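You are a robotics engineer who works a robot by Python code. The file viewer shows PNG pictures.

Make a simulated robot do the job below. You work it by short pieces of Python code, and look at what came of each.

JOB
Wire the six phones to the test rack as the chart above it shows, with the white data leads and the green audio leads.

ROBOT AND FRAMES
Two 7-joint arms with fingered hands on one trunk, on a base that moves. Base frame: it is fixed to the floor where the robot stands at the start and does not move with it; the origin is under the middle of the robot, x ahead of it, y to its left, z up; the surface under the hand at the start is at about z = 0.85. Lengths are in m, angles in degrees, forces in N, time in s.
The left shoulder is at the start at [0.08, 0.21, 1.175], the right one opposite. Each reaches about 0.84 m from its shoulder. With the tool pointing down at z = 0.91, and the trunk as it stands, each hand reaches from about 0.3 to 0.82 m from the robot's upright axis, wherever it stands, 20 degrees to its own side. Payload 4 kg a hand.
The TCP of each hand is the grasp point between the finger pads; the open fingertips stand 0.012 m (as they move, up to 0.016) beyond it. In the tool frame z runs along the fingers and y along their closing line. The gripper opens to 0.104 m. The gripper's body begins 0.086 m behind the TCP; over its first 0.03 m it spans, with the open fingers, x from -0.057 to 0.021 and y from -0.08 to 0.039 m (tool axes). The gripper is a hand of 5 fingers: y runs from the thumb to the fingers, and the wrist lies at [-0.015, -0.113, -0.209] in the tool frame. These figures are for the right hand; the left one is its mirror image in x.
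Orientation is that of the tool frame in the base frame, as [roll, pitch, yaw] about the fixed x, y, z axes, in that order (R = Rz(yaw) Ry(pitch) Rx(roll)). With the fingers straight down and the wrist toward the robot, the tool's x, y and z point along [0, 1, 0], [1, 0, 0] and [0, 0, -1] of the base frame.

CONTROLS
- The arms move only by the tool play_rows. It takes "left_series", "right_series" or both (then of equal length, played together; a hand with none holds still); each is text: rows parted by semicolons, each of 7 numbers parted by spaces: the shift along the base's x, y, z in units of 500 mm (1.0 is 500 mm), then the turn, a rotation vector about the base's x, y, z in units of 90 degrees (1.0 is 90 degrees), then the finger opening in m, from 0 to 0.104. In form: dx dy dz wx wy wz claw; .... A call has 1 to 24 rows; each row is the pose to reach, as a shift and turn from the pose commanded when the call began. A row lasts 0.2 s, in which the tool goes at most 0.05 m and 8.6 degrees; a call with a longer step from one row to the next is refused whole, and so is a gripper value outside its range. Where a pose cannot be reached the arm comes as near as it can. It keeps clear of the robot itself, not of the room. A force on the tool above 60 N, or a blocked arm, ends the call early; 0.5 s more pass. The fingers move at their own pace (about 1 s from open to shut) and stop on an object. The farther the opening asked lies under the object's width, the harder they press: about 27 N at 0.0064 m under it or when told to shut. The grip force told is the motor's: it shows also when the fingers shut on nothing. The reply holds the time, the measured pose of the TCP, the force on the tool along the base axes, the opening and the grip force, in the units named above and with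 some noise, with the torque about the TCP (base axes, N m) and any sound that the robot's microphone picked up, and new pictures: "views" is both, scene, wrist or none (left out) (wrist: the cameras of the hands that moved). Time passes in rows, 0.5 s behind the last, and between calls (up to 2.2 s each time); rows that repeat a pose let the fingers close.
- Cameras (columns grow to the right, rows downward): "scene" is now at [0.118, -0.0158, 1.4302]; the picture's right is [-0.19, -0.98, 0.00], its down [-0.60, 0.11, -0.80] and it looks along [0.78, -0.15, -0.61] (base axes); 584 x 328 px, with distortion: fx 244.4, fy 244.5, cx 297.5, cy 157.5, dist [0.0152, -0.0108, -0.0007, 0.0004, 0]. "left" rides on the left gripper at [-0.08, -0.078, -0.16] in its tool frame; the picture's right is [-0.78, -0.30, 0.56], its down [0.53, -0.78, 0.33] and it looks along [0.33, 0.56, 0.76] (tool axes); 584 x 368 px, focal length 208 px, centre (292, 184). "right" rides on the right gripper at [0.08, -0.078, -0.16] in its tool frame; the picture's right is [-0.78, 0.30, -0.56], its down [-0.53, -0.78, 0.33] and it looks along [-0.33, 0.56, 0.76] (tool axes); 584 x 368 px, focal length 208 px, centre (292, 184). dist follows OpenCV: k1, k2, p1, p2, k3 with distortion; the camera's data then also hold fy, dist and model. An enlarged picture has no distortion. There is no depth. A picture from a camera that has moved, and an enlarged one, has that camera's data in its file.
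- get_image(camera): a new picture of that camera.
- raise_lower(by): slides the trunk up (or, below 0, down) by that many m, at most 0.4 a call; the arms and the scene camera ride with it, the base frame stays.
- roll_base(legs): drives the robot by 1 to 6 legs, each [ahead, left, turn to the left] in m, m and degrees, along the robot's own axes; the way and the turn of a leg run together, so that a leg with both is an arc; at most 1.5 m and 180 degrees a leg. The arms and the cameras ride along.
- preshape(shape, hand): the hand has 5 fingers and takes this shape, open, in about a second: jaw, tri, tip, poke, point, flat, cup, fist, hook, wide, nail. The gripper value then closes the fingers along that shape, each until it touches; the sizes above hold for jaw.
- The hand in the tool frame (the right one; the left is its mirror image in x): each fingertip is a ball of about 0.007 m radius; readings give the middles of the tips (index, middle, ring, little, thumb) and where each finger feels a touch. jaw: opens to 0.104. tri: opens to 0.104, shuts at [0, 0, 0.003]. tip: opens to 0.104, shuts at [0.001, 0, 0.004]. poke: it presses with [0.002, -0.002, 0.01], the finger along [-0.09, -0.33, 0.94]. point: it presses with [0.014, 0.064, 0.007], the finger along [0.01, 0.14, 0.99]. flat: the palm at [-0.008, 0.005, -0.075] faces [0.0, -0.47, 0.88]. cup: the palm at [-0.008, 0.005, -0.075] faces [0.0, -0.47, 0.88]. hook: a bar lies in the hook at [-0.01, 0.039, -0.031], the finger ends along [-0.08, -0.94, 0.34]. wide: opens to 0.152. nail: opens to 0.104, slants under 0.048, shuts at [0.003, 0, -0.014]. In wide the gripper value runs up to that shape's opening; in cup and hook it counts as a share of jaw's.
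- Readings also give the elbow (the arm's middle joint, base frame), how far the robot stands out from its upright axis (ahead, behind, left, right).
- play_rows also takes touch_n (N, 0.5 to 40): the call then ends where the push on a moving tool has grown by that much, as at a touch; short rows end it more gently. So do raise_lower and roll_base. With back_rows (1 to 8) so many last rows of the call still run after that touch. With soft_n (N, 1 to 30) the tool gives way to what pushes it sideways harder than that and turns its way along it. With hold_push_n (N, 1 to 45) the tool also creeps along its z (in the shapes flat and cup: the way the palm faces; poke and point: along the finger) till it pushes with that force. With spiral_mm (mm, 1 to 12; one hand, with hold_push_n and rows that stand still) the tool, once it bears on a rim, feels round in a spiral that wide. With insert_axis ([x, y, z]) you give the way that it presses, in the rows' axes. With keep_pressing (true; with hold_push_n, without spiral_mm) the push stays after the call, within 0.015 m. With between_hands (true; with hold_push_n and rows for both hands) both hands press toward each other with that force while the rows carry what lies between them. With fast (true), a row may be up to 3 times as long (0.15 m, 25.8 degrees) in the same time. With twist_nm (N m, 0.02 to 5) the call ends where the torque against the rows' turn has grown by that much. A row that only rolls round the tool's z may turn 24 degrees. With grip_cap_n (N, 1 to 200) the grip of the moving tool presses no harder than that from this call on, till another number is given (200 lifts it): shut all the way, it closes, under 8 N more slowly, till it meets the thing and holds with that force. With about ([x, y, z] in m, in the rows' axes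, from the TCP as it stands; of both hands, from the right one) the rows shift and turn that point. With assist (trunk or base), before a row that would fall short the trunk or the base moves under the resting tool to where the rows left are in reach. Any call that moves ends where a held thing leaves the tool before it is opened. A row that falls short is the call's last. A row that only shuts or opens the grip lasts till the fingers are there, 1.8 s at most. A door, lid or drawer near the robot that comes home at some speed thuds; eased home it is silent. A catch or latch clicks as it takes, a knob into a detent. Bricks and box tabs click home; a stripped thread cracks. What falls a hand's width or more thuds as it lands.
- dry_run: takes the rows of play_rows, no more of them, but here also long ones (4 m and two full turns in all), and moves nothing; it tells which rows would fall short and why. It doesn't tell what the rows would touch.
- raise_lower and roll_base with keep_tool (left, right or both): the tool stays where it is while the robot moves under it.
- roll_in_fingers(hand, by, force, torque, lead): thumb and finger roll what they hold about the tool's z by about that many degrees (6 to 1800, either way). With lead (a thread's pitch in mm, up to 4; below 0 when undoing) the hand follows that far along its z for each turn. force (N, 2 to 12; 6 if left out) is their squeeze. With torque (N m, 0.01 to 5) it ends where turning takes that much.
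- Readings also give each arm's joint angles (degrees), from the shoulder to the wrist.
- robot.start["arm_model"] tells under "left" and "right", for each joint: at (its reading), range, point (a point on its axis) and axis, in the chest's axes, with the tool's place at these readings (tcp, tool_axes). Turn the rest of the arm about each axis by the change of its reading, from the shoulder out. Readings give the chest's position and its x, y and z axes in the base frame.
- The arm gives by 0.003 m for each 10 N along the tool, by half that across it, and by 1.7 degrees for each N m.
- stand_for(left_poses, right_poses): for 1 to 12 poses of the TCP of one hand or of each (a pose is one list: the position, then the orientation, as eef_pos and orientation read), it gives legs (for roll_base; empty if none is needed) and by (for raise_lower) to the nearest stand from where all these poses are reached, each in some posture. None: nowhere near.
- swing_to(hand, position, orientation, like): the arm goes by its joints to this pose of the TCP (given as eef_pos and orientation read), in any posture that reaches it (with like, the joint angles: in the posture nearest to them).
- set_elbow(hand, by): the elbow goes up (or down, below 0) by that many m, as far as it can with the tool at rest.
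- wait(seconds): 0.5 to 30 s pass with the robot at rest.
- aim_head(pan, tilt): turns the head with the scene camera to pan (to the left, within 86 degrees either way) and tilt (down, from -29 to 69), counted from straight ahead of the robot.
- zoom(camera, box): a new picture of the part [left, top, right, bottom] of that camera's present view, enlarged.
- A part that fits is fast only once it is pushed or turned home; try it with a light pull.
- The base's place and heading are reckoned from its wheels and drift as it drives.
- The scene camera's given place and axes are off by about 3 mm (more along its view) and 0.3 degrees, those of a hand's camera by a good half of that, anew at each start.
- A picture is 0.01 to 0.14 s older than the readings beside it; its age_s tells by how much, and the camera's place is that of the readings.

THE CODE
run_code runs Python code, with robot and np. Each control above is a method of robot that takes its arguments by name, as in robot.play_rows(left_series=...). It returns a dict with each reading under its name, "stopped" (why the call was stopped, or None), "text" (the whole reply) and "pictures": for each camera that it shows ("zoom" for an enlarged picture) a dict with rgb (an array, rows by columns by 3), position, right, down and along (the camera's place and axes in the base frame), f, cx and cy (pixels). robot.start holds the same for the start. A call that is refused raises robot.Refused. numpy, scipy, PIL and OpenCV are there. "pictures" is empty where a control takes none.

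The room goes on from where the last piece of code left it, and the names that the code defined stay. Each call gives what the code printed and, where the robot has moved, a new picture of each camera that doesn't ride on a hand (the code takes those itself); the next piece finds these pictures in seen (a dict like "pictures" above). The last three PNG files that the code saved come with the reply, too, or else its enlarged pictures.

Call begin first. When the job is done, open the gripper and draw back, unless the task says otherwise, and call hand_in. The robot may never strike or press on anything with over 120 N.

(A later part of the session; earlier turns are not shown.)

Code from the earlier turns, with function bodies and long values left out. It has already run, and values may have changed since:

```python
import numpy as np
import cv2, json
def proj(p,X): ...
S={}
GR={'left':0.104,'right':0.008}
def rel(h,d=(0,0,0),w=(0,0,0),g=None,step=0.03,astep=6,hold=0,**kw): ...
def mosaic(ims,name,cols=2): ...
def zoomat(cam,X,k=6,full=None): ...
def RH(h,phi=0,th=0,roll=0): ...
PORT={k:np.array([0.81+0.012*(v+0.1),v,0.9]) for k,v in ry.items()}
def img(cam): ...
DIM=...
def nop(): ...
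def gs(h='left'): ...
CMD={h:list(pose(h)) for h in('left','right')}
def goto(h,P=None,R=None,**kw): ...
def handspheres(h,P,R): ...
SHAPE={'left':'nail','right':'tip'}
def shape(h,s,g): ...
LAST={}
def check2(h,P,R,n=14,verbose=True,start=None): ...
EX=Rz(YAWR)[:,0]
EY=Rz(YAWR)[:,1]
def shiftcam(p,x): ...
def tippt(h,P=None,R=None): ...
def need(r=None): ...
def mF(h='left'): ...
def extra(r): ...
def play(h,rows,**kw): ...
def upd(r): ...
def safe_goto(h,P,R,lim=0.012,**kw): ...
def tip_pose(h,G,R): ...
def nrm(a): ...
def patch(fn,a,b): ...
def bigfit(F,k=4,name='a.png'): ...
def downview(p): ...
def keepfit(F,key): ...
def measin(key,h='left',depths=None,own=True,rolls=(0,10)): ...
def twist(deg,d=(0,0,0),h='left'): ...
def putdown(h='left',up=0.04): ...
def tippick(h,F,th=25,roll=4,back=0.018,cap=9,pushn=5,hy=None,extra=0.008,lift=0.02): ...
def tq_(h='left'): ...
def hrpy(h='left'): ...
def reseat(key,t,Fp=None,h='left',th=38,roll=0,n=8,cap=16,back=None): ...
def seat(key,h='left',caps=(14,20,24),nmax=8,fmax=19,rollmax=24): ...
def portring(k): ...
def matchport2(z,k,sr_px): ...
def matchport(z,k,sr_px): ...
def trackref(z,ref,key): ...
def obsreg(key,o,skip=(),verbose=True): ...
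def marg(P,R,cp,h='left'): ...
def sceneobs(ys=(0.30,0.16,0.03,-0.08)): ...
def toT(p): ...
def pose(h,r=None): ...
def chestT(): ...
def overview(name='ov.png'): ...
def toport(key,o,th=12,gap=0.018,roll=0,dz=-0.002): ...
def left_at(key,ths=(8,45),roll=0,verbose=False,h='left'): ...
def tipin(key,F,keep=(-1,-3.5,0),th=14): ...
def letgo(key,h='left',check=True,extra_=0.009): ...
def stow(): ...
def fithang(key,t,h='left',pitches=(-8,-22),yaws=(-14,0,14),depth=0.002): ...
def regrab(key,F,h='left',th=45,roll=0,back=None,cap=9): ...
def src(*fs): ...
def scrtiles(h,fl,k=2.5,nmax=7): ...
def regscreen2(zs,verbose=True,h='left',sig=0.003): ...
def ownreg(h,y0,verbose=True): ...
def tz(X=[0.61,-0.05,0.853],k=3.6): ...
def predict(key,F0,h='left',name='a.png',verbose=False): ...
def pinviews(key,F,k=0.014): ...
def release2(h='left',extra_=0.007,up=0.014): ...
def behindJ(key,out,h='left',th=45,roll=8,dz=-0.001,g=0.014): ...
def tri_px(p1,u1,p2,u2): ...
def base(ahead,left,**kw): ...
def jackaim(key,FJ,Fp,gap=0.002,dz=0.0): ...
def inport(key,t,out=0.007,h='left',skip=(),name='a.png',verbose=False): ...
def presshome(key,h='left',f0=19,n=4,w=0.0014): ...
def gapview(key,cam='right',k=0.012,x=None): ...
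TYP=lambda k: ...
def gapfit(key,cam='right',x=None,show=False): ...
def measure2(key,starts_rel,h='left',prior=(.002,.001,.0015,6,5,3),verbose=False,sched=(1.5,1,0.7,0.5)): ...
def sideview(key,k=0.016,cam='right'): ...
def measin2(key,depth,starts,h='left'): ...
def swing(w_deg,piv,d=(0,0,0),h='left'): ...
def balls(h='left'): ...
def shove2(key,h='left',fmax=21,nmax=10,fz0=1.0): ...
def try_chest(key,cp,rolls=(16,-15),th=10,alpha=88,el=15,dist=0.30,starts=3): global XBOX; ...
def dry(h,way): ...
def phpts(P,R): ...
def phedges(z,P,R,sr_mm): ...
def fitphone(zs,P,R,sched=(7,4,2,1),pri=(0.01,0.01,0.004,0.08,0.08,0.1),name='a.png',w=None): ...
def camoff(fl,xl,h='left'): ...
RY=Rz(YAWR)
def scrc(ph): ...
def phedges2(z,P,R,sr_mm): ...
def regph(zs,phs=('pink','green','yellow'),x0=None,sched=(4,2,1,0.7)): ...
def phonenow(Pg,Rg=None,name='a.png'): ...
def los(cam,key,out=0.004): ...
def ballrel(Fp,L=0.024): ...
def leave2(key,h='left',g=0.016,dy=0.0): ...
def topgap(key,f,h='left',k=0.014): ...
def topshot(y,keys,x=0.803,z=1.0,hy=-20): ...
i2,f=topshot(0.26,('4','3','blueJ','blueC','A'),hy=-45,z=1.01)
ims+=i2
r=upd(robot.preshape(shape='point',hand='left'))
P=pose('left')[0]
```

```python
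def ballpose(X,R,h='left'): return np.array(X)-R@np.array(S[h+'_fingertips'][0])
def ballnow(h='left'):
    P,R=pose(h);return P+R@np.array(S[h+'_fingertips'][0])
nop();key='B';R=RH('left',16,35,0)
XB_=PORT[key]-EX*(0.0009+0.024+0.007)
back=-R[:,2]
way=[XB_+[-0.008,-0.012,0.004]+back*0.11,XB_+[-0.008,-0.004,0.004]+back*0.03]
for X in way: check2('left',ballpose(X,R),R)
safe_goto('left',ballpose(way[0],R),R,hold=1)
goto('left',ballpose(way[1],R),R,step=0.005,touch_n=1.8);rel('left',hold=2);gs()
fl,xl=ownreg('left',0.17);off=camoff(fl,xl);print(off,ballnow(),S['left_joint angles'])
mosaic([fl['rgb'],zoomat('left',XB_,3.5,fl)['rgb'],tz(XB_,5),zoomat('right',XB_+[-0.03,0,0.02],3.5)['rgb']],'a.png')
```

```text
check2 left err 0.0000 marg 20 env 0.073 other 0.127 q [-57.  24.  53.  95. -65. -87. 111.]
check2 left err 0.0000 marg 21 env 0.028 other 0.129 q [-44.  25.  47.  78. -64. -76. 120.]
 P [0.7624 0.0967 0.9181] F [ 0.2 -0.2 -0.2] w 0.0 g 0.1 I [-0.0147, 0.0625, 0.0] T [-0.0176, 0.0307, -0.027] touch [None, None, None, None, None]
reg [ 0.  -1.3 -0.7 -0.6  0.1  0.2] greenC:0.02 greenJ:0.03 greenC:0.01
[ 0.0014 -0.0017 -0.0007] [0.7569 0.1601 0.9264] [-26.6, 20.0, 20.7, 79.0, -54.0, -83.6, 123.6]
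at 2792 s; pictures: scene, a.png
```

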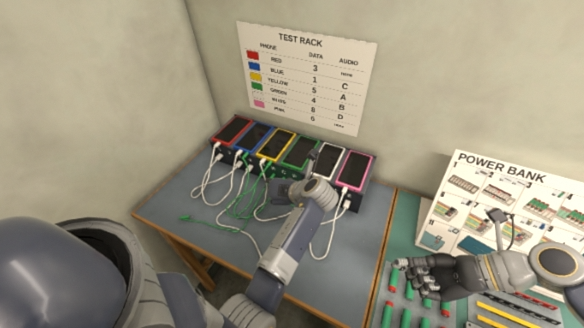

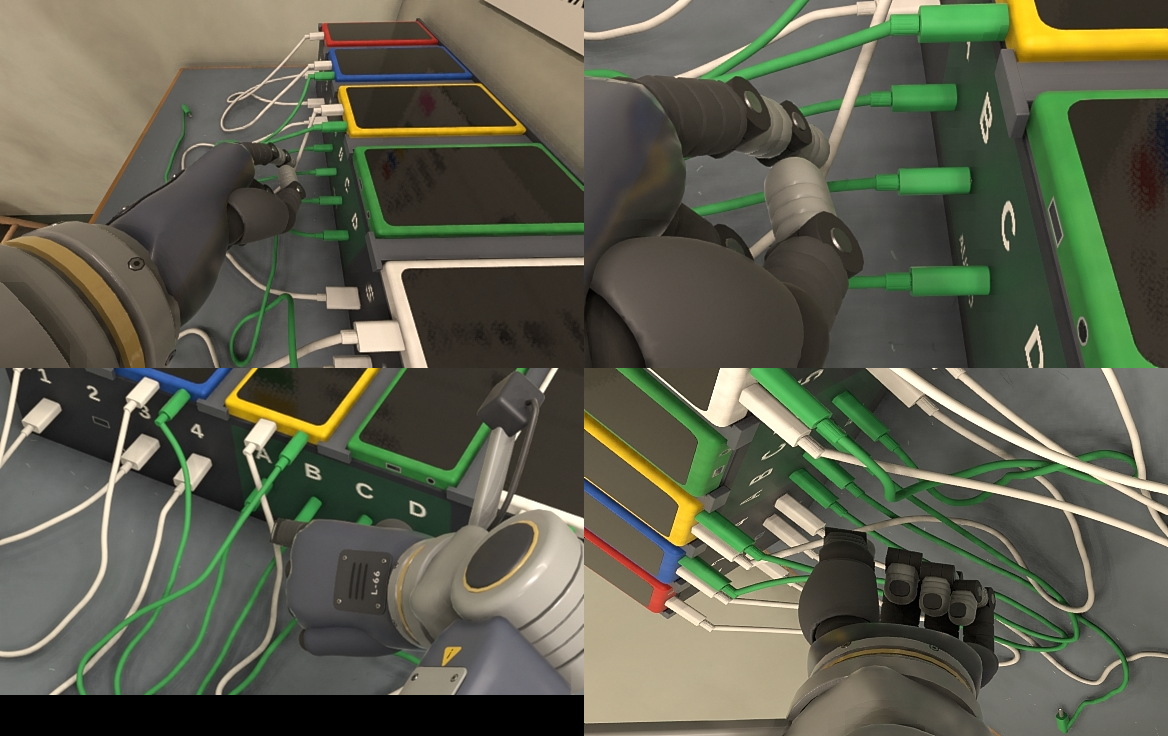

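```python
nop();key='B'
T_=XB_-off
goto('left',ballpose(T_+[-0.010,-0.003,0.022],R),R,step=0.003,touch_n=1.8);need()
goto('left',ballpose(T_+[-0.003,0,0.0012],R),R,step=0.003,touch_n=1.8);rel('left',hold=3);gs()
fl,xl=ownreg('left',0.17);off=camoff(fl,xl);print('ball-target',((ballnow()-pose('left')[0]+CMD['left'][0]+off-XB_)*1000).round(1))
mosaic([zoomat('left',XB_,6,fl)['rgb'],zoomat('left',XB_,2.5,fl)['rgb'],tz(XB_,6),zoomat('right',XB_+[-0.01,0,0.005],6)['rgb']],'a.png')
```

```text
STOP stopped in row 8 (left hand): the force on the tool changed by as much as was asked; the commanded pose now lies on the row's line, as far along as the tool got
 P [0.7808 0.1069 0.8944] F [-0.2  0.1  1.1] w 0.0962 g 0.1 I [-0.0139, 0.063, -0.0016] T [-0.0176, 0.0307, -0.027] touch [None, None, None, None, None]
regscreen [-1.3 -2.3 -1.8  4.   1.3  2.3] [114, 52] [162, 161, 92] 0.1
ball-target [-8.1 -0.3  4.1]
at 2797 s; pictures: scene, a.png
```

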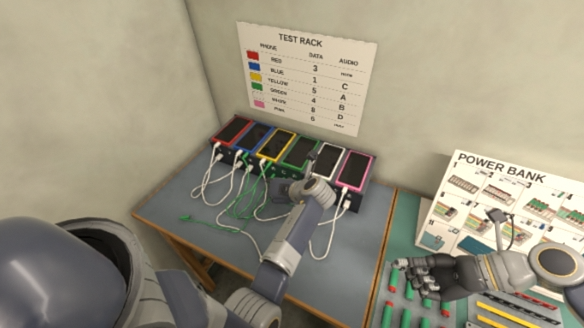

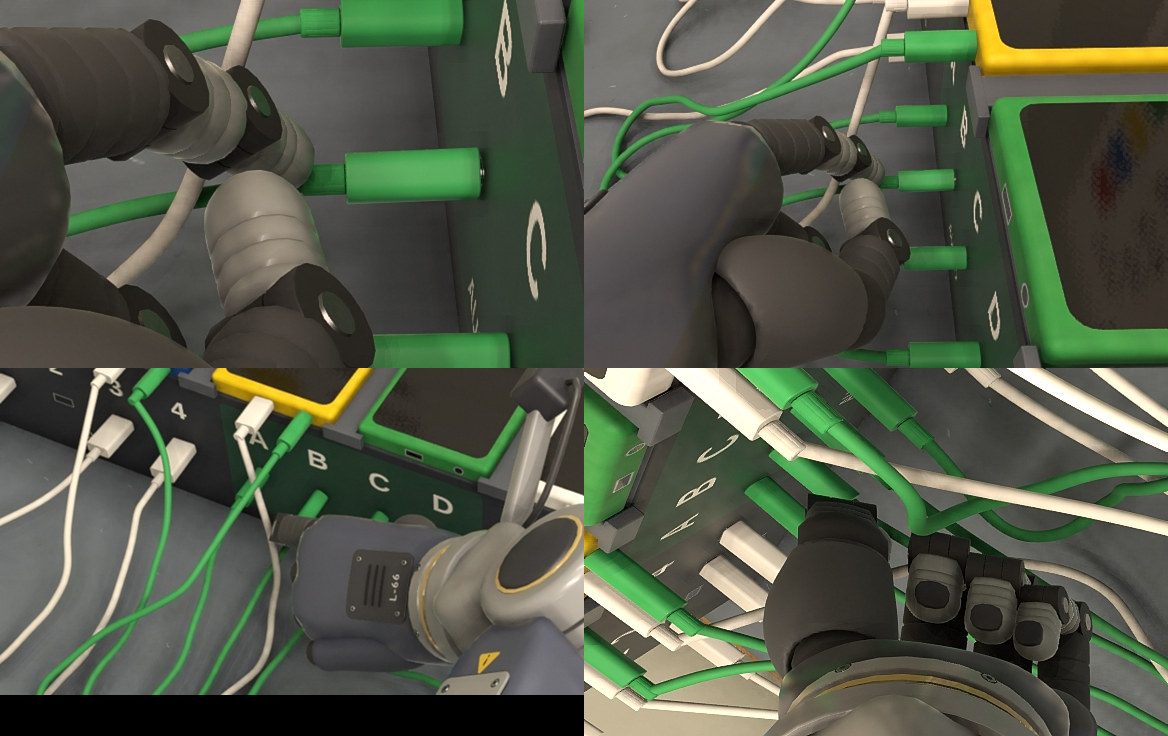

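```python
nop();key='B'
rel('left',(0.013,0.0003,-0.0015),step=0.001,touch_n=4);rel('left',hold=3);gs()
def bstat(X):
    fl,xl=ownreg('left',X[1],False);off=camoff(fl,xl);print('ball-target',((ballnow()-pose('left')[0]+CMD['left'][0]+off-X)*1000).round(1));return fl
fl=bstat(XB_)
mosaic([zoomat('left',PORT[key]-EX*0.02,6,fl)['rgb'],tz(XB_,6)],'a.png')
```

```text
STOP stopped in row 7 (left hand): the force on the tool changed by as much as was asked; the commanded pose now lies on the row's line, as far along as the tool got
 P [0.7823 0.1063 0.8945] F [-0.9 -0.3  1.1] w 0.0 g 0.0 I [-0.0148, 0.0617, 0.0004] T [-0.0176, 0.0307, -0.027] touch [None, None, None, None, None]
ball-target [-4.  -2.3  3.2]
at 2800 s; pictures: scene, a.png
```

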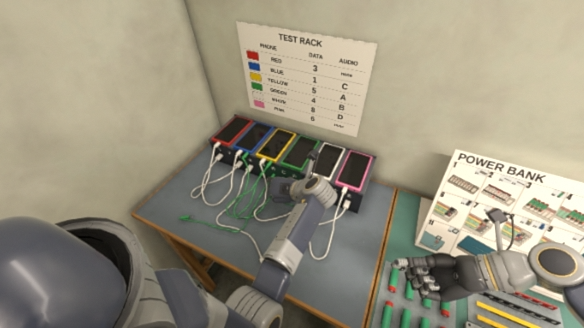

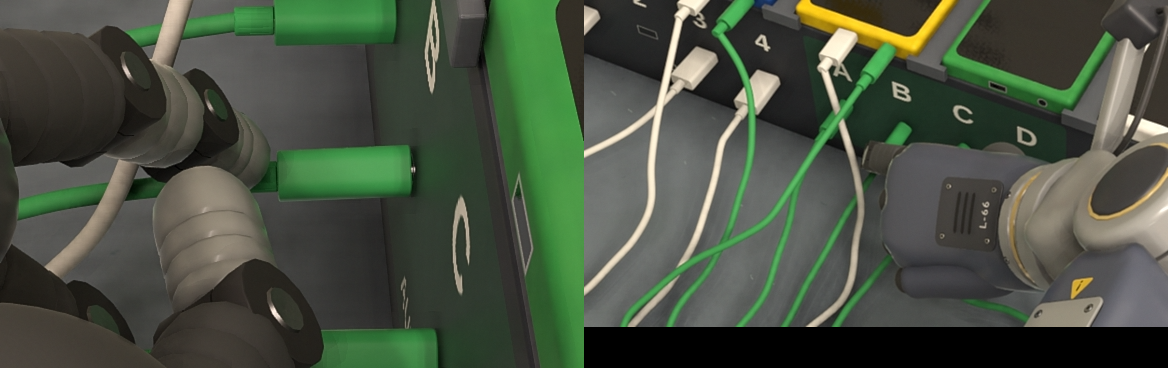

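```python
nop();key='B'
for i in range(5):
    rel('left',(0.0018,0.0003,-0.0002),step=0.001,hold=3);gs()
    if np.linalg.norm(mF('left'))>7 or S['stopped']: break
fl=bstat(XB_)
mosaic([zoomat('left',PORT[key]-EX*0.02,6,fl)['rgb'],zoomat('right',XB_+[-0.01,0,0.005],6)['rgb']],'a.png')
```

```text
P [0.7846 0.1066 0.894 ] F [ 0.3 -1.1  2.2] w 0.0 g 0.1 I [-0.0124, 0.0629, 0.0001] T [-0.0176, 0.0307, -0.027] touch [None, None, None, None, None]
 P [0.787  0.106  0.8937] F [-1.9 -1.3  1.8] w 0.0 g 0.0 I [-0.0124, 0.0629, 0.0001] T [-0.0176, 0.0307, -0.027] touch [None, None, None, None, None]
 P [0.7872 0.1072 0.8936] F [-3.1 -1.1  1.9] w 0.0 g 0.1 I [-0.0137, 0.0625, 0.0002] T [-0.0176, 0.0307, -0.027] touch [[-0.0184, 0.0611, 0.0038], None, None, None, None]
 P [0.7896 0.1085 0.8946] F [-4.1 -1.   1.4] w 0.0 g 0.1 I [-0.0137, 0.0625, 0.0002] T [-0.0176, 0.0307, -0.027] touch [[-0.0168, 0.0609, 0.0036], None, None, None, None]
 P [0.7898 0.1072 0.8937] F [-6.3 -1.1  2.2] w 0.0959 g 0.0 I [-0.0143, 0.0633, -0.0011] T [-0.0176, 0.0307, -0.027] touch [[-0.017, 0.0618, 0.0029], None, None, None, None]
ball-target [ 3.2 -0.6  2.2]
at 2807 s; pictures: scene, a.png
```

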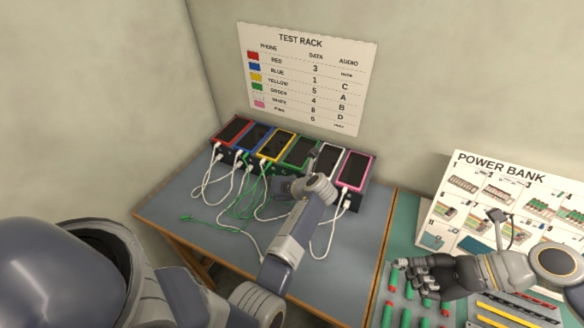

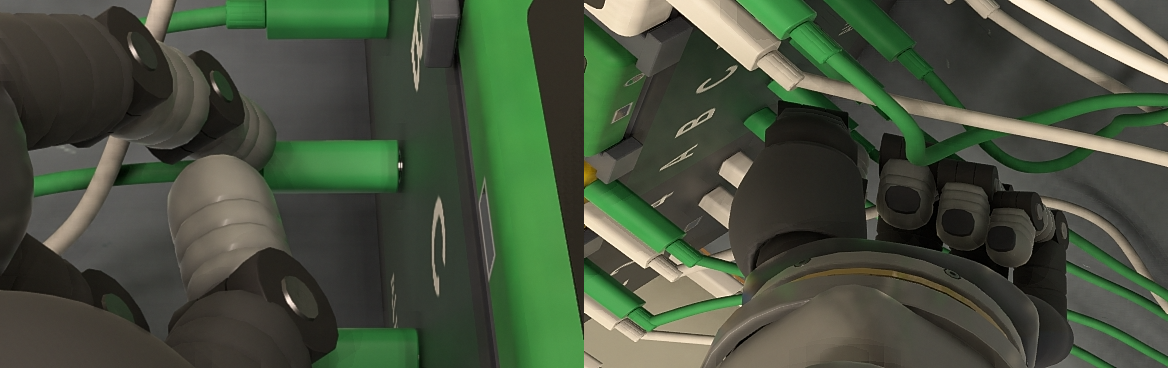

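```python
nop();key='B'
def wpress(adv,w=0.0008,d0=(0,0,0),h='left'):
    d=EX*adv+np.array(d0);g=GR[h]
    rows=[(d*0.5+EY*w,(0,0,0),g),(d-EY*w,(0,0,0),g),(d,(0,0,0),g),(d,(0,0,0),g),(d,(0,0,0),g)]
    C=CMD[h][0].copy(),CMD[h][1].copy();r=play(h,rows)
    if not r['stopped']: CMD[h]=[C[0]+d,C[1]]
    print(f"  F {mF(h).round(1)} ball {ballnow(h).round(4)} t {(S.get(h+'_touch') or [None])[0]}",r.get('heard') or '',r['stopped'] or '')
b0=ballnow()
for i in range(5):
    wpress(0.002,d0=(0,0,-0.0002));F_=mF('left')
    if -F_[0]>15 or abs(F_[2])>6 or abs(F_[1])>5 or ballnow()[0]-b0[0]>0.005: break
fl=bstat(XB_)
mosaic([zoomat('left',PORT[key]-EX*0.02,6,fl)['rgb'],zoomat('right',XB_+[-0.01,0,0.005],6)['rgb']],'a.png')
```

```text
F [-8.2 -1.2  3.3] ball [0.7822 0.1713 0.9022] t [-0.0156, 0.0621, 0.0024]  
  F [-10.5  -1.2   3. ] ball [0.7828 0.1735 0.9029] t [-0.0161, 0.0621, 0.0027]  
  F [-1.5  3.3  3.6] ball [0.795  0.1727 0.9048] t [-0.0153, 0.0595, 0.0033]  
ball-target [14.6  1.8  4.7]
at 2810 s; pictures: scene, a.png
```

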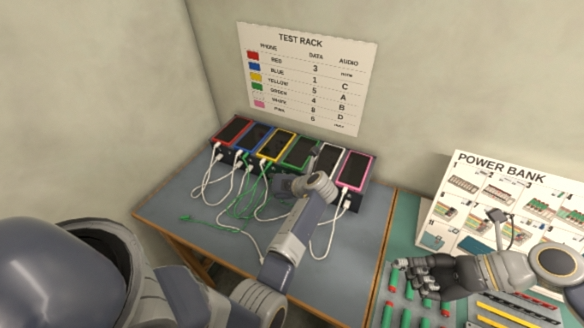

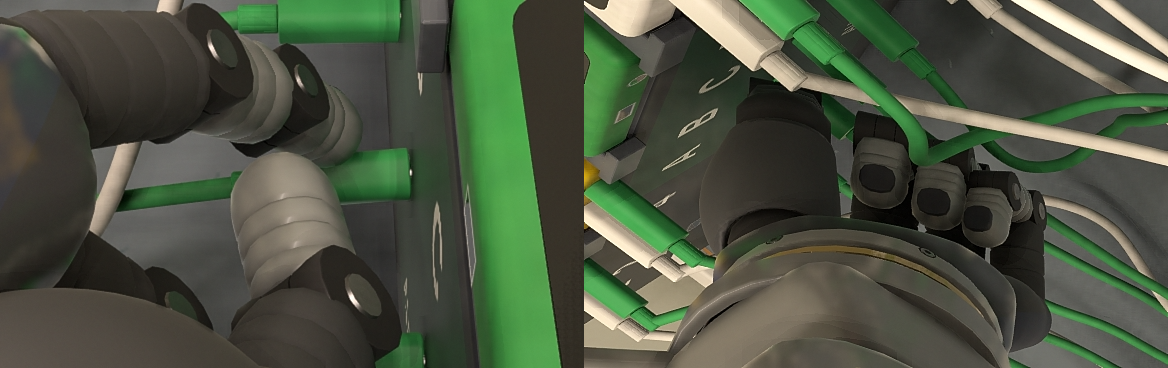

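```python
nop();key='B'
rel('left',(-0.001,0.0005,0.008),step=0.002,hold=2);gs()
rel('left',(-0.012,-0.004,0.010),step=0.003,hold=2);gs()
f,LAST['xl']=ownreg('left',0.17,False)
mosaic([topgap('B',f),topgap('C',f),topgap('A',f),zoomat('left',PORT[key]-EX*0.02,4,f)['rgb']],'a.png')
```

```text
P [0.7978 0.1091 0.8992] F [0.2 0.9 2.2] w 0.0961 g 0.1 I [-0.0131, 0.0598, 0.0005] T [-0.0176, 0.0307, -0.027] touch [[-0.01, 0.0602, 0.0053], None, None, None, None]
 P [0.7868 0.1045 0.9101] F [-0.3 -0.5  0.2] w 0.0 g 0.0 I [-0.0141, 0.0617, 0.0003] T [-0.0176, 0.0307, -0.027] touch [None, None, None, None, None]
at 2814 s; pictures: scene, a.png
```

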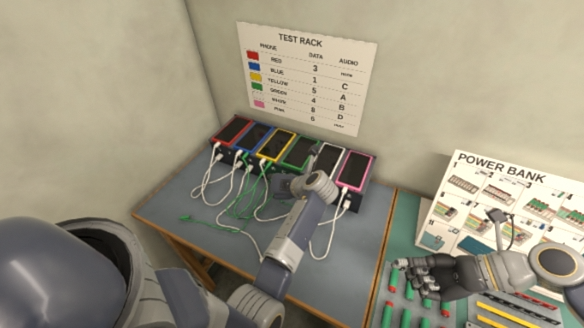

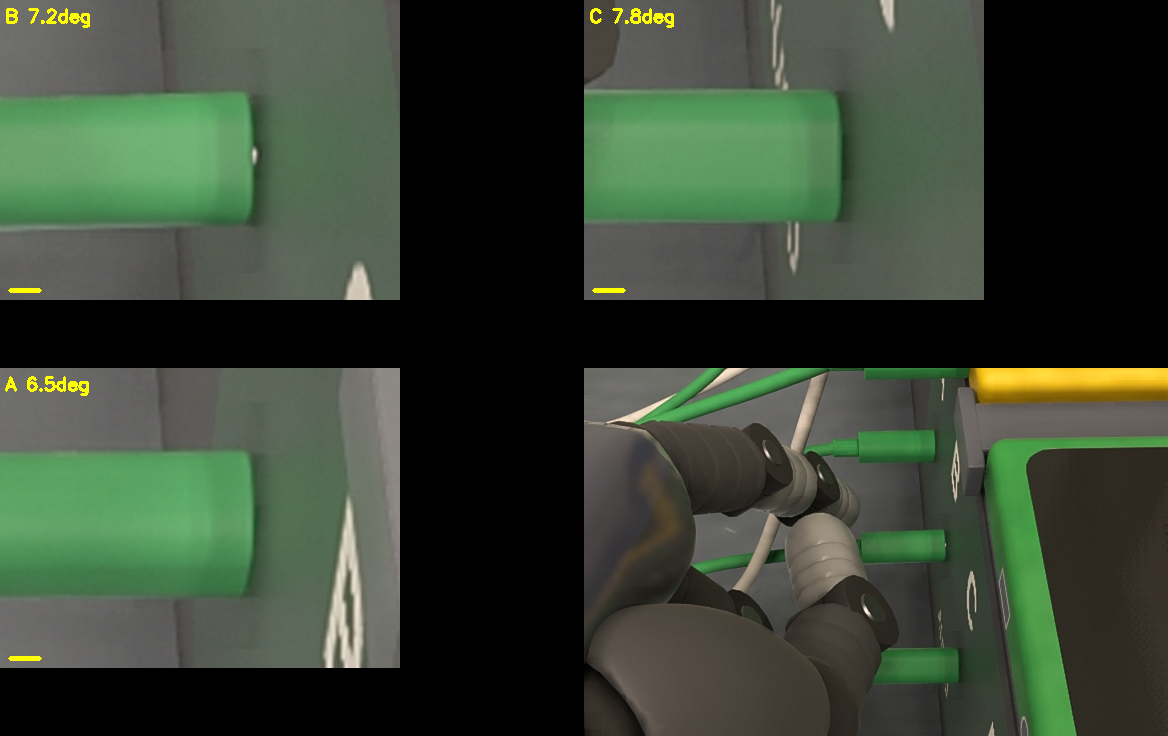

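```python
nop();key='B'
def berr(X,h='left'):
    fl,xl=ownreg(h,X[1],False);off=camoff(fl,xl,h);LAST['off']=off;e=ballnow(h)-pose(h)[0]+CMD[h][0]+off-X;print('  ball-target',(e*1000).round(1),'F',mF(h).round(1));return e
e=berr(XB_)
rel('left',np.array([-0.003,-0.001,0.009])-e,step=0.003,hold=2);e=berr(XB_)
for i in range(3):
    rel('left',np.array([-0.002,-0.001,-0.0005])-e,step=0.002,hold=3);e=berr(XB_)
    if abs(e[2])<0.001 or mF('left')[2]>5: break
mosaic([zoomat('left',PORT[key]-EX*0.02,6)['rgb'],zoomat('right',XB_+[-0.01,0,0.005],6)['rgb']],'a.png')
```

```text
ball-target [ 2.  -4.6 19.2] F [-0.3 -0.5  0.2]
  ball-target [-5.3 -1.7  9.2] F [-0.1 -0.  -0.3]
  ball-target [-5.   0.6  1.6] F [-1.8 -1.   3.4]
  ball-target [-1.7  1.8  1. ] F [-4.2  0.   4.5]
at 2819 s; pictures: scene, a.png
```

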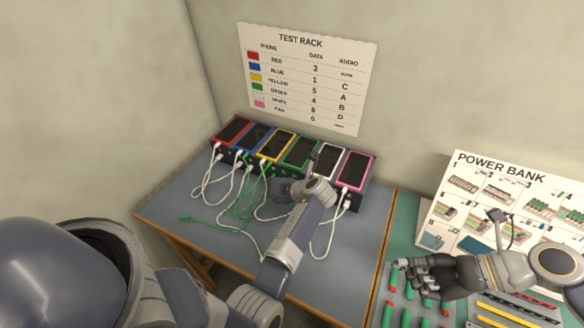

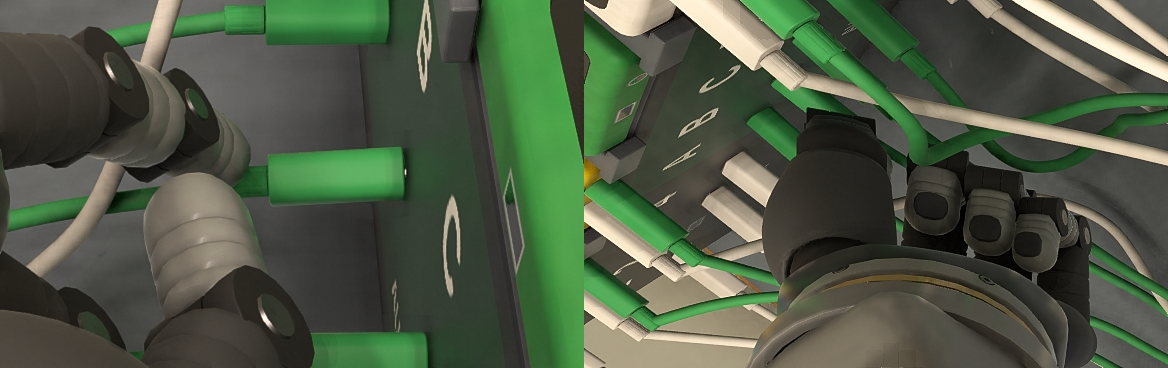

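```python
nop();key='B'
rel('left',(-0.002,0,0.010),step=0.002,hold=2);gs()
goto('left',ballpose(T_+[-0.010,-0.003,0.024],R),R,step=0.003,touch_n=2.5);goto('left',ballpose(way[0],R),R,step=0.005,touch_n=2);need();gs()
safe_goto('left',(0.66,0.09,1.02),RH('left',5,35),hold=1)
shape('left','tip',0.012);rel('left',g=0.012,grip_cap_n=4)
R=RH('left',10,45,12);G=PORT[key]-EX*(0.001+0.024+0.006)
for d in([-0.03,-0.025,0.09],[-0.004,-0.004,0.028],[0,0,0]): check2('left',tip_pose('left',G+d,R),R)
goto('left',tip_pose('left',G+[-0.03,-0.03,0.09],R),R,step=0.015,hold=1)
goto('left',tip_pose('left',G+[-0.002,-0.016,0.030],R),R,step=0.005,touch_n=1.8);rel('left',hold=2);gs()
mosaic([img('left')['rgb'],zoomat('left',G,3.5)['rgb'],tz(G,5),zoomat('right',G+[-0.03,0,0.02],3.5)['rgb']],'a.png')
```

```text
P [0.7845 0.1062 0.898 ] F [-0.2  0.1  0.2] w 0.096 g 0.0 I [-0.0145, 0.0619, -0.0004] T [-0.0176, 0.0307, -0.027] touch [None, None, None, None, None]
 P [0.7167 0.0759 0.982 ] F [ 0.3 -0.4 -0.2] w 0.096 g 0.0 I [-0.0145, 0.0619, -0.0004] T [-0.0176, 0.0307, -0.027] touch [None, None, None, None, None]
check2 left err 0.0000 marg 20 env 0.046 other 0.162 q [-47.  13.  45.  93. -67. -71. 115.]
check2 left err 0.0000 marg 21 env 0.018 other 0.168 q [-39.  16.  44.  79. -72. -61. 125.]
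check2 left err 0.0000 marg 21 env 0.014 other 0.167 q [-36.  16.  43.  73. -74. -58. 130.]
 P [0.7743 0.1495 0.9274] F [ 0.1 -0.   0. ] w 0.01 g 0.0 I [-0.0016, 0.012, 0.0039] T [0.0006, -0.0135, 0.0034] touch [None, None, None, None, None]
at 2837 s; pictures: scene, a.png
```

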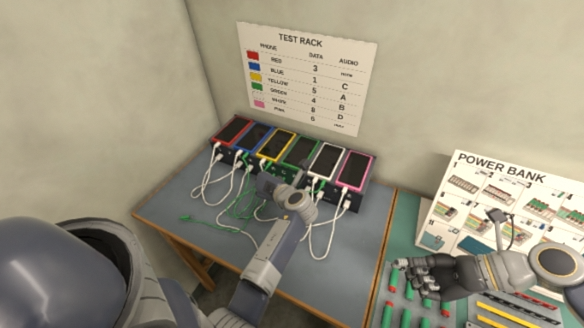

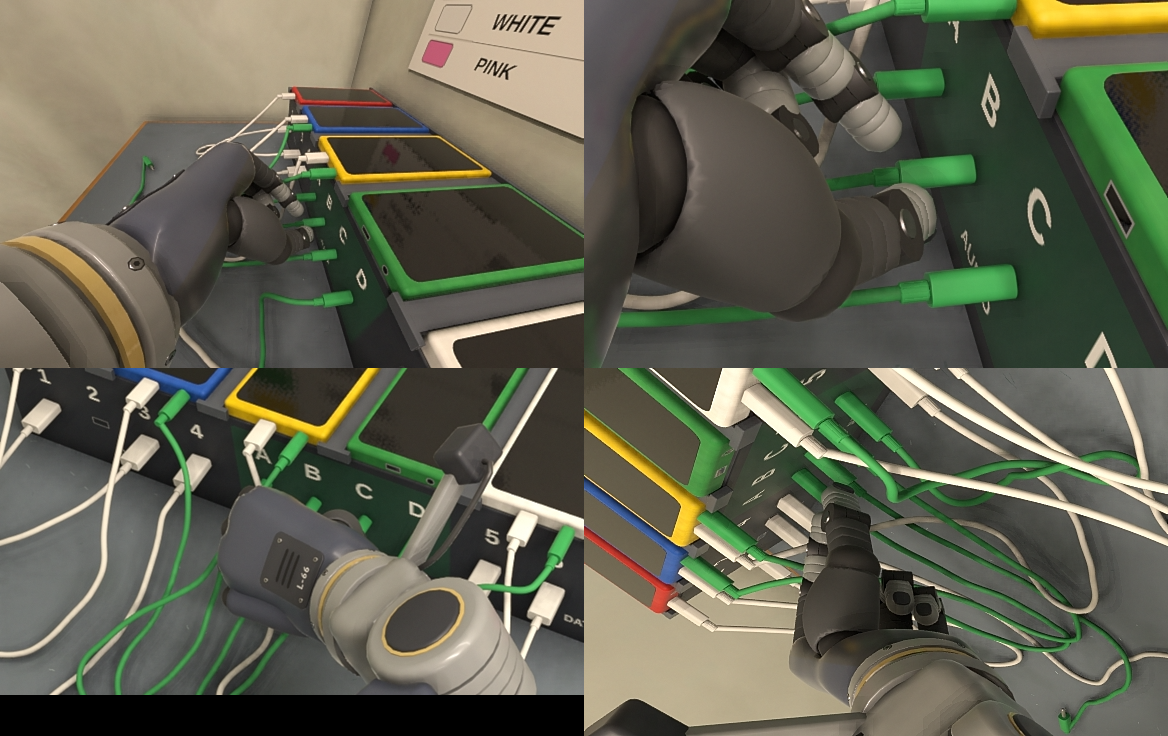

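```python
nop();key='B'
fl,xl=ownreg('left',0.17);off=camoff(fl,xl);print(off)
G=PORT[key]-EX*(0.0008+0.024+0.006)-off+[0,0,-0.001]
goto('left',tip_pose('left',G+[-0.001,-0.004,0.012],R),R,step=0.003,touch_n=2.2);need()
goto('left',tip_pose('left',G,R),R,step=0.002,touch_n=2.5);rel('left',hold=2);gs()
mosaic([img('left')['rgb'],zoomat('left',G,5)['rgb'],tz(G+[0,0,0.03],5),zoomat('right',G+[-0.01,0,0.02],5)['rgb']],'a.png')
```

```text
reg [-0.4 -3.  -1.2  1.8  0.2 -0.6] greenC:0.05 greenJ:0.06 2:0.03 greenC:0.06
[-0.0003 -0.0044 -0.0024]
 P [0.7782 0.1705 0.8996] F [-0.  -0.4  2. ] w 0.011 g 0.0 I [-0.0003, 0.0124, 0.0035] T [0.0006, -0.0135, 0.0034] touch [None, None, None, None, None]
at 2841 s; pictures: scene, a.png
```

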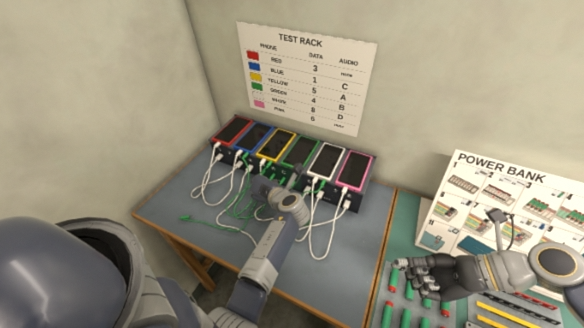

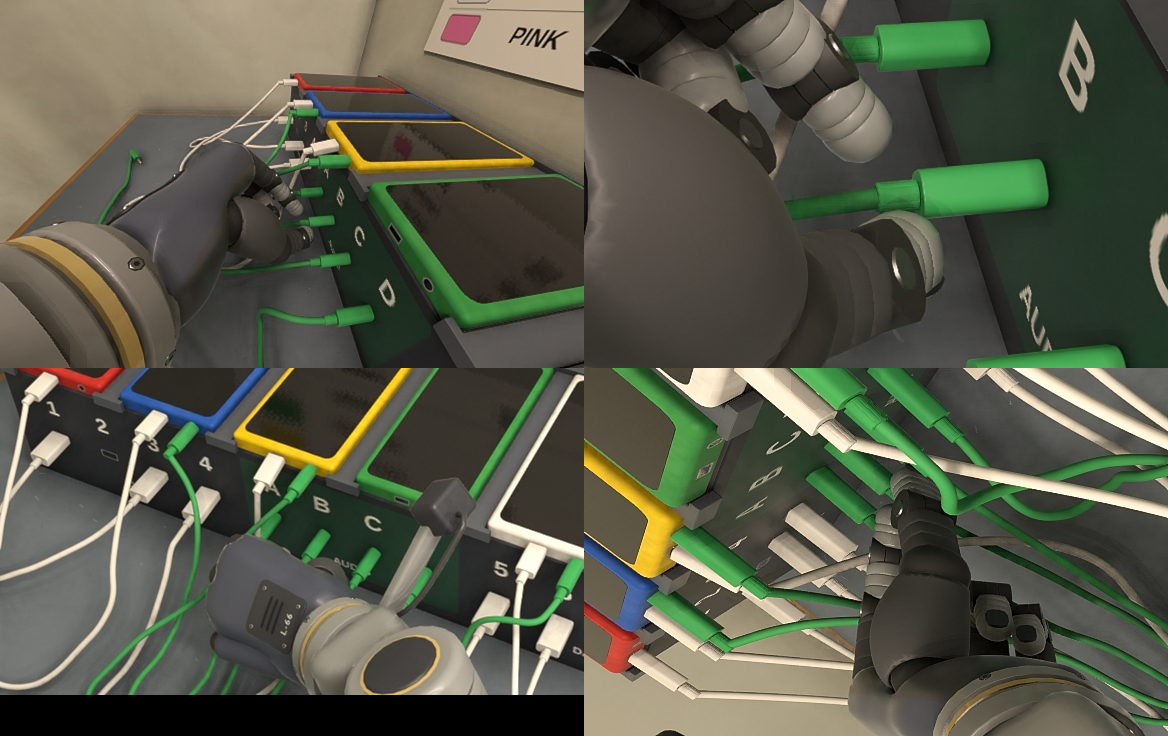

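```python
nop();key='B'
swing((0,0,-5),tippt('left'))
rel('left',g=0,hold=3,grip_cap_n=12);gs()
fl,xl=ownreg('left',0.17);off=camoff(fl,xl)
Fq=dict(P=PORT[key]-EX*0.0008,R=RY,off=off+CMD['left'][0]-pose('left')[0]);ballrel(Fq)
mosaic([zoomat('left',G+[0.008,0,0],6)['rgb'],zoomat('right',G+[0.005,0,0.005],6)['rgb']],'a.png')
```

```text
swing F [ 0.1 -0.4  1.6] 
 P [0.7772 0.1708 0.8997] F [-0.9 -1.4  1.2] w 0.0001 g 5.3 I [-0.0026, 0.0031, 0.0047] T [0.0002, -0.0048, 0.0034] touch [None, None, None, None, None]
reg [-0.3 -2.4 -1.4  0.3 -0.  -1.3] greenC:0.04 greenJ:0.04 2:0.02 greenC:0.02
index [-4.9  3.  -0.4] thumb [-7.3 -4.8 -3.1]
at 2843 s; pictures: scene, a.png
```

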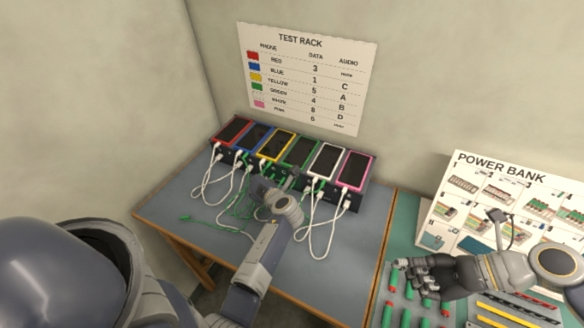

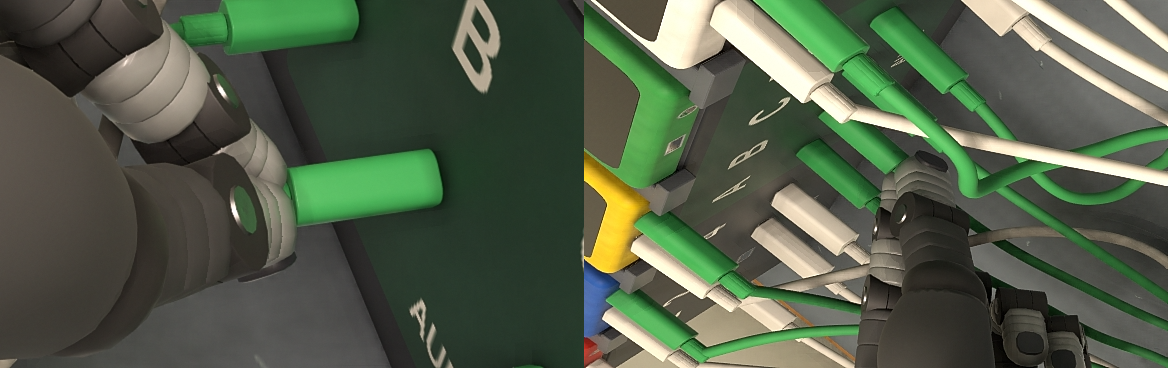

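```python
nop();key='B'
rel('left',(0,-0.0015,0.0005),hold=1);x0=pose('left')[0][0]
for i in range(7):
    F_=mF('left');adv=0.0025 if -F_[0]<10 else 0.002
    wpress(adv,w=0.001,d0=(0,0,-0.0002));F_=mF('left')
    if -F_[0]>17 or abs(F_[2])>6 or abs(F_[1])>5 or pose('left')[0][0]-x0>0.0075: break
if -mF('left')[0]>14: presshome(key,f0=20,n=2,w=0.0011)
gs();mosaic([zoomat('left',G+[0.008,0,0],6)['rgb'],zoomat('right',G+[0.005,0,0.005],6)['rgb']],'a.png')
```

```text
F [-3.2 -0.3  3.4] ball [0.782  0.1709 0.9008] t None  
  F [-8.8 -1.2  3.4] ball [0.7824 0.1714 0.9005] t [-0.0039, -0.0011, 0.0047]  
  F [-13.3  -2.3   3.9] ball [0.7812 0.172  0.9003] t [-0.0041, -0.0007, 0.0048]  
  F [-16.2  -1.8   3.9] ball [0.7817 0.1711 0.8998] t [-0.004, -0.0005, 0.004]  
  F [-18.4  -2.1   4.4] ball [0.7818 0.1713 0.8998] t [-0.0031, -0.0009, 0.0053]  
   F [-19.4  -1.4   3.8] x 0.7800  
   F [-20.4  -1.8   3. ] x 0.7794  
 P [0.7794 0.1711 0.9001] F [-20.4  -1.8   3. ] w 0.0001 g 12.4 I [-0.003, 0.0002, 0.0028] T [0.0027, -0.0039, 0.0043] touch [[-0.0047, -0.0009, 0.0053], None, None, None, None]
at 2853 s; pictures: scene, a.png
```

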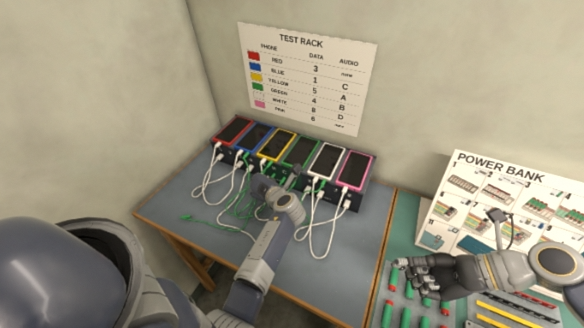

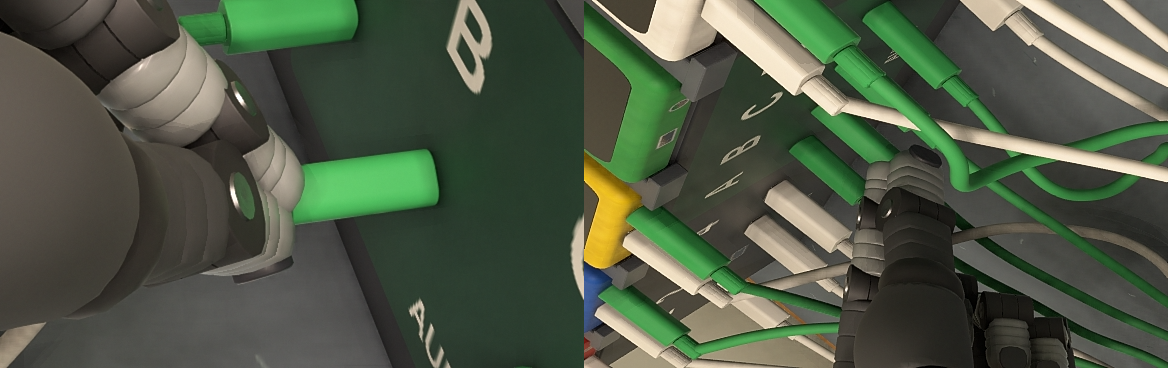

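```python
def retreat(steps,h='left',lim=1.5):
    for d in steps:
        f0=np.linalg.norm(mF(h))
        rel(h,d,step=0.003,touch_n=2.0);stp=S['stopped'];rel(h,hold=3);print('  ',pose(h)[0].round(4),'F',mF(h).round(1),[t for t in(S.get(h+'_touch') or []) if t])
        if mF(h)[2]<-1.0 or np.linalg.norm(mF(h))>max(lim,f0+0.8): print('CHECK');return False
    return True
nop();key='B'
rel('left',(-0.0095,0,0.0003),step=0.003,hold=2);gs();rel('left',g=0.012,hold=3);CMD['left']=list(pose('left'));gs()
ok=retreat([(-0.003,0,0.002),(0,-0.003,0.008),(-0.001,-0.012,0.018),(-0.010,-0.008,0.025)]);print(ok)
mosaic([img('left')['rgb'],zoomat('left',G,3.5)['rgb'],tz(G+[0,0,0.03],5),zoomat('right',G+[-0.02,0,0.02],3.5)['rgb']],'a.png')
```

```text
P [0.7773 0.1699 0.8999] F [-4.8  1.   1.5] w 0.0001 g 12.3 I [-0.0028, 0.0013, 0.0034] T [0.002, -0.0039, 0.0043] touch [None, None, None, None, None]
 P [0.7778 0.1695 0.9002] F [ 0.4 -0.5  0.6] w 0.0122 g 0.0 I [-0.0003, 0.0129, 0.0041] T [0.0002, -0.0145, 0.0027] touch [None, None, None, None, None]
   [0.7775 0.1691 0.9016] F [ 0.3 -0.3 -0.1] []
   [0.7787 0.1663 0.9098] F [ 0.  -0.2  0. ] []
   [0.7773 0.1531 0.9288] F [-0.   0.3  0.1] []
   [0.7662 0.1459 0.9533] F [ 0.4 -0.3  0.2] []
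True
at 2867 s; pictures: scene, a.png
```

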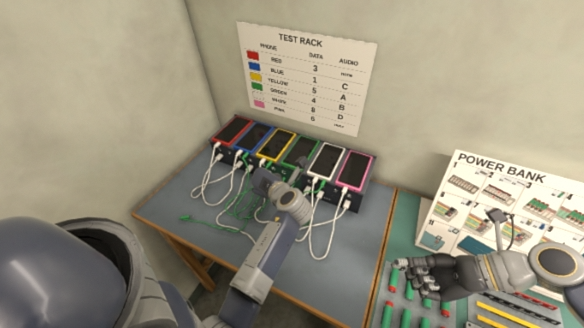

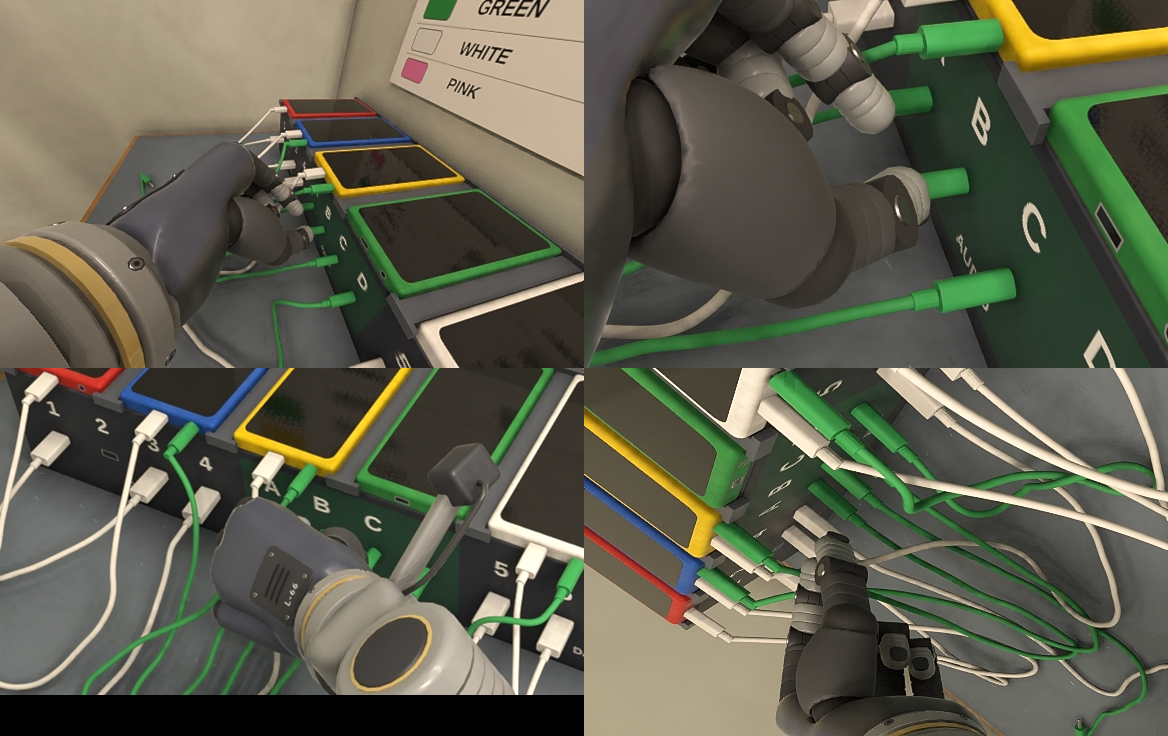

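```python
nop()
ok=retreat([(-0.015,-0.012,0.04)]);
if ok:
    ims,f=topshot(0.06,('B','C','D','5'),hy=-25,z=1.0)
    zl=shiftcam(zoomat('left',[0.75,0.03,0.92],2.2,f),LAST['xl']);zr=zoomat('right',[0.75,0.03,0.92],3.5)
    mosaic(ims,'a.png',cols=4);mosaic([zl['rgb'],zr['rgb']],'b.png')
for hy,th,ro in((-30,40,-20),(-40,40,-10),(-25,45,-30),(-45,35,-15)):
    R=RH('left',hy,th,ro);P=tip_pose('left',PORT['5']-EX*0.033,R);C,r=handspheres('left',P,R);print(hy,th,ro,[(tuple(c.round(3)),k) for c,k in zip(C[[3,4,6,7,8,10]].tolist() and C[[3,4,6,7,8,10]],r[[3,4,6,7,8,10]])] if 0 else np.c_[C,r][[3,4,6,7,8,10]].round(3).tolist())
```

```text
[0.7513 0.133  0.9937] F [0.4 0.  0.1] []
regscreen [-1.5 -1.5 -3.1  4.3  0.4 -0.1] [141, 62] [193, 186, 168] 0.11
-30 40 -20 [[0.747, 0.03, 0.931, 0.014], [0.738, 0.079, 0.909, 0.028], [0.725, 0.049, 0.966, 0.02], [0.705, 0.083, 0.977, 0.04], [0.674, 0.067, 1.012, 0.042], [0.73, 0.045, 1.09, 0.03]]
-40 40 -10 [[0.743, 0.031, 0.927, 0.014], [0.745, 0.083, 0.912, 0.028], [0.721, 0.049, 0.962, 0.02], [0.706, 0.084, 0.977, 0.04], [0.668, 0.07, 1.006, 0.042], [0.711, 0.028, 1.085, 0.03]]
-25 45 -30 [[0.748, 0.033, 0.932, 0.014], [0.732, 0.075, 0.901, 0.028], [0.723, 0.055, 0.963, 0.02], [0.7, 0.088, 0.968, 0.04], [0.67, 0.075, 1.006, 0.042], [0.729, 0.076, 1.085, 0.03]]
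-45 35 -15 [[0.747, 0.035, 0.931, 0.014], [0.752, 0.087, 0.915, 0.028], [0.731, 0.055, 0.968, 0.02], [0.722, 0.092, 0.984, 0.04], [0.687, 0.081, 1.018, 0.042], [0.734, 0.035, 1.091, 0.03]]
at 2873 s; pictures: scene, a.png, b.png
```

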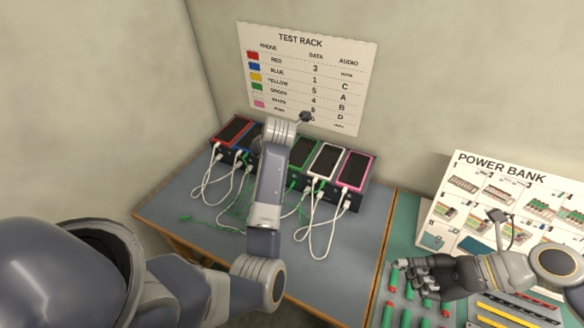

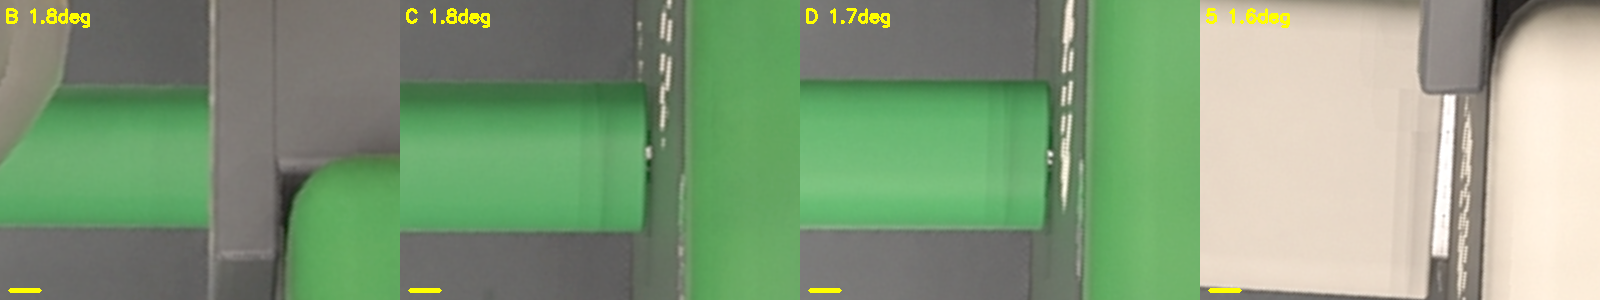

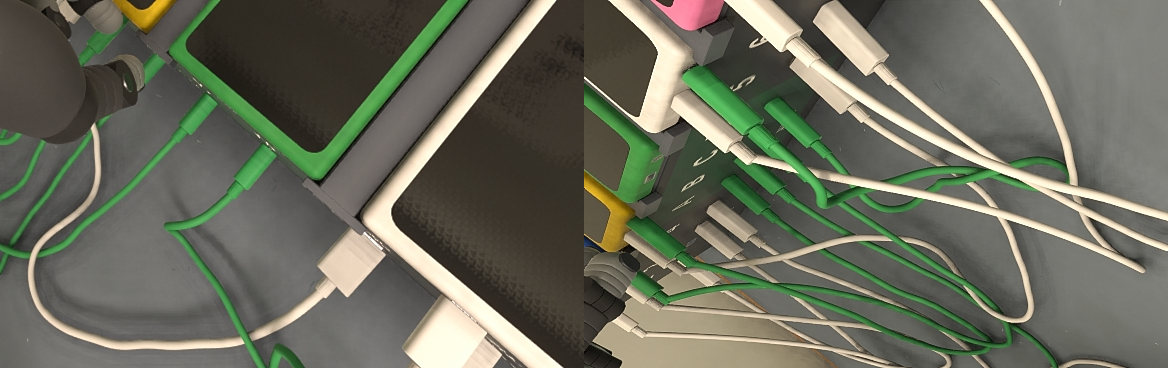

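```python
nop();key='5'
rel('left',g=0.010,grip_cap_n=4)
R=RH('left',-32,33,-16);G=PORT[key]-EX*(0.001+0.026+0.0065)
for d in([-0.01,0.045,0.10],[-0.002,0.012,0.028],[0,0,0]): check2('left',tip_pose('left',G+d,R),R)
goto('left',tip_pose('left',G+[-0.012,0.045,0.10],R),R,step=0.015,hold=1)
goto('left',tip_pose('left',G+[-0.002,0.020,0.030],R),R,step=0.005,touch_n=1.8);rel('left',hold=2);gs()
mosaic([img('left')['rgb'],zoomat('left',G,3.5)['rgb'],tz(G,5),zoomat('right',G+[-0.03,0,0.02],3.5)['rgb']],'a.png')
```

```text
check2 left err 0.0000 marg 33 env 0.017 other 0.155 q [-37.  37.  68. 100. -19. -80.  33.]
check2 left err 0.0000 marg 33 env 0.002 other 0.194 q [-36.  21.  54.  93. -10. -69.  52.]
check2 left err 0.0000 marg 34 env -0.000 other 0.196 q [-35.  17.  50.  89. -10. -64.  57.]
 P [0.7729 0.0555 0.9309] F [ 0.1  0.1 -0.2] w 0.0087 g 0.1 I [-0.0002, 0.0122, 0.0035] T [0.0, -0.0127, 0.003] touch [None, None, None, None, None]
at 2880 s; pictures: scene, a.png
```

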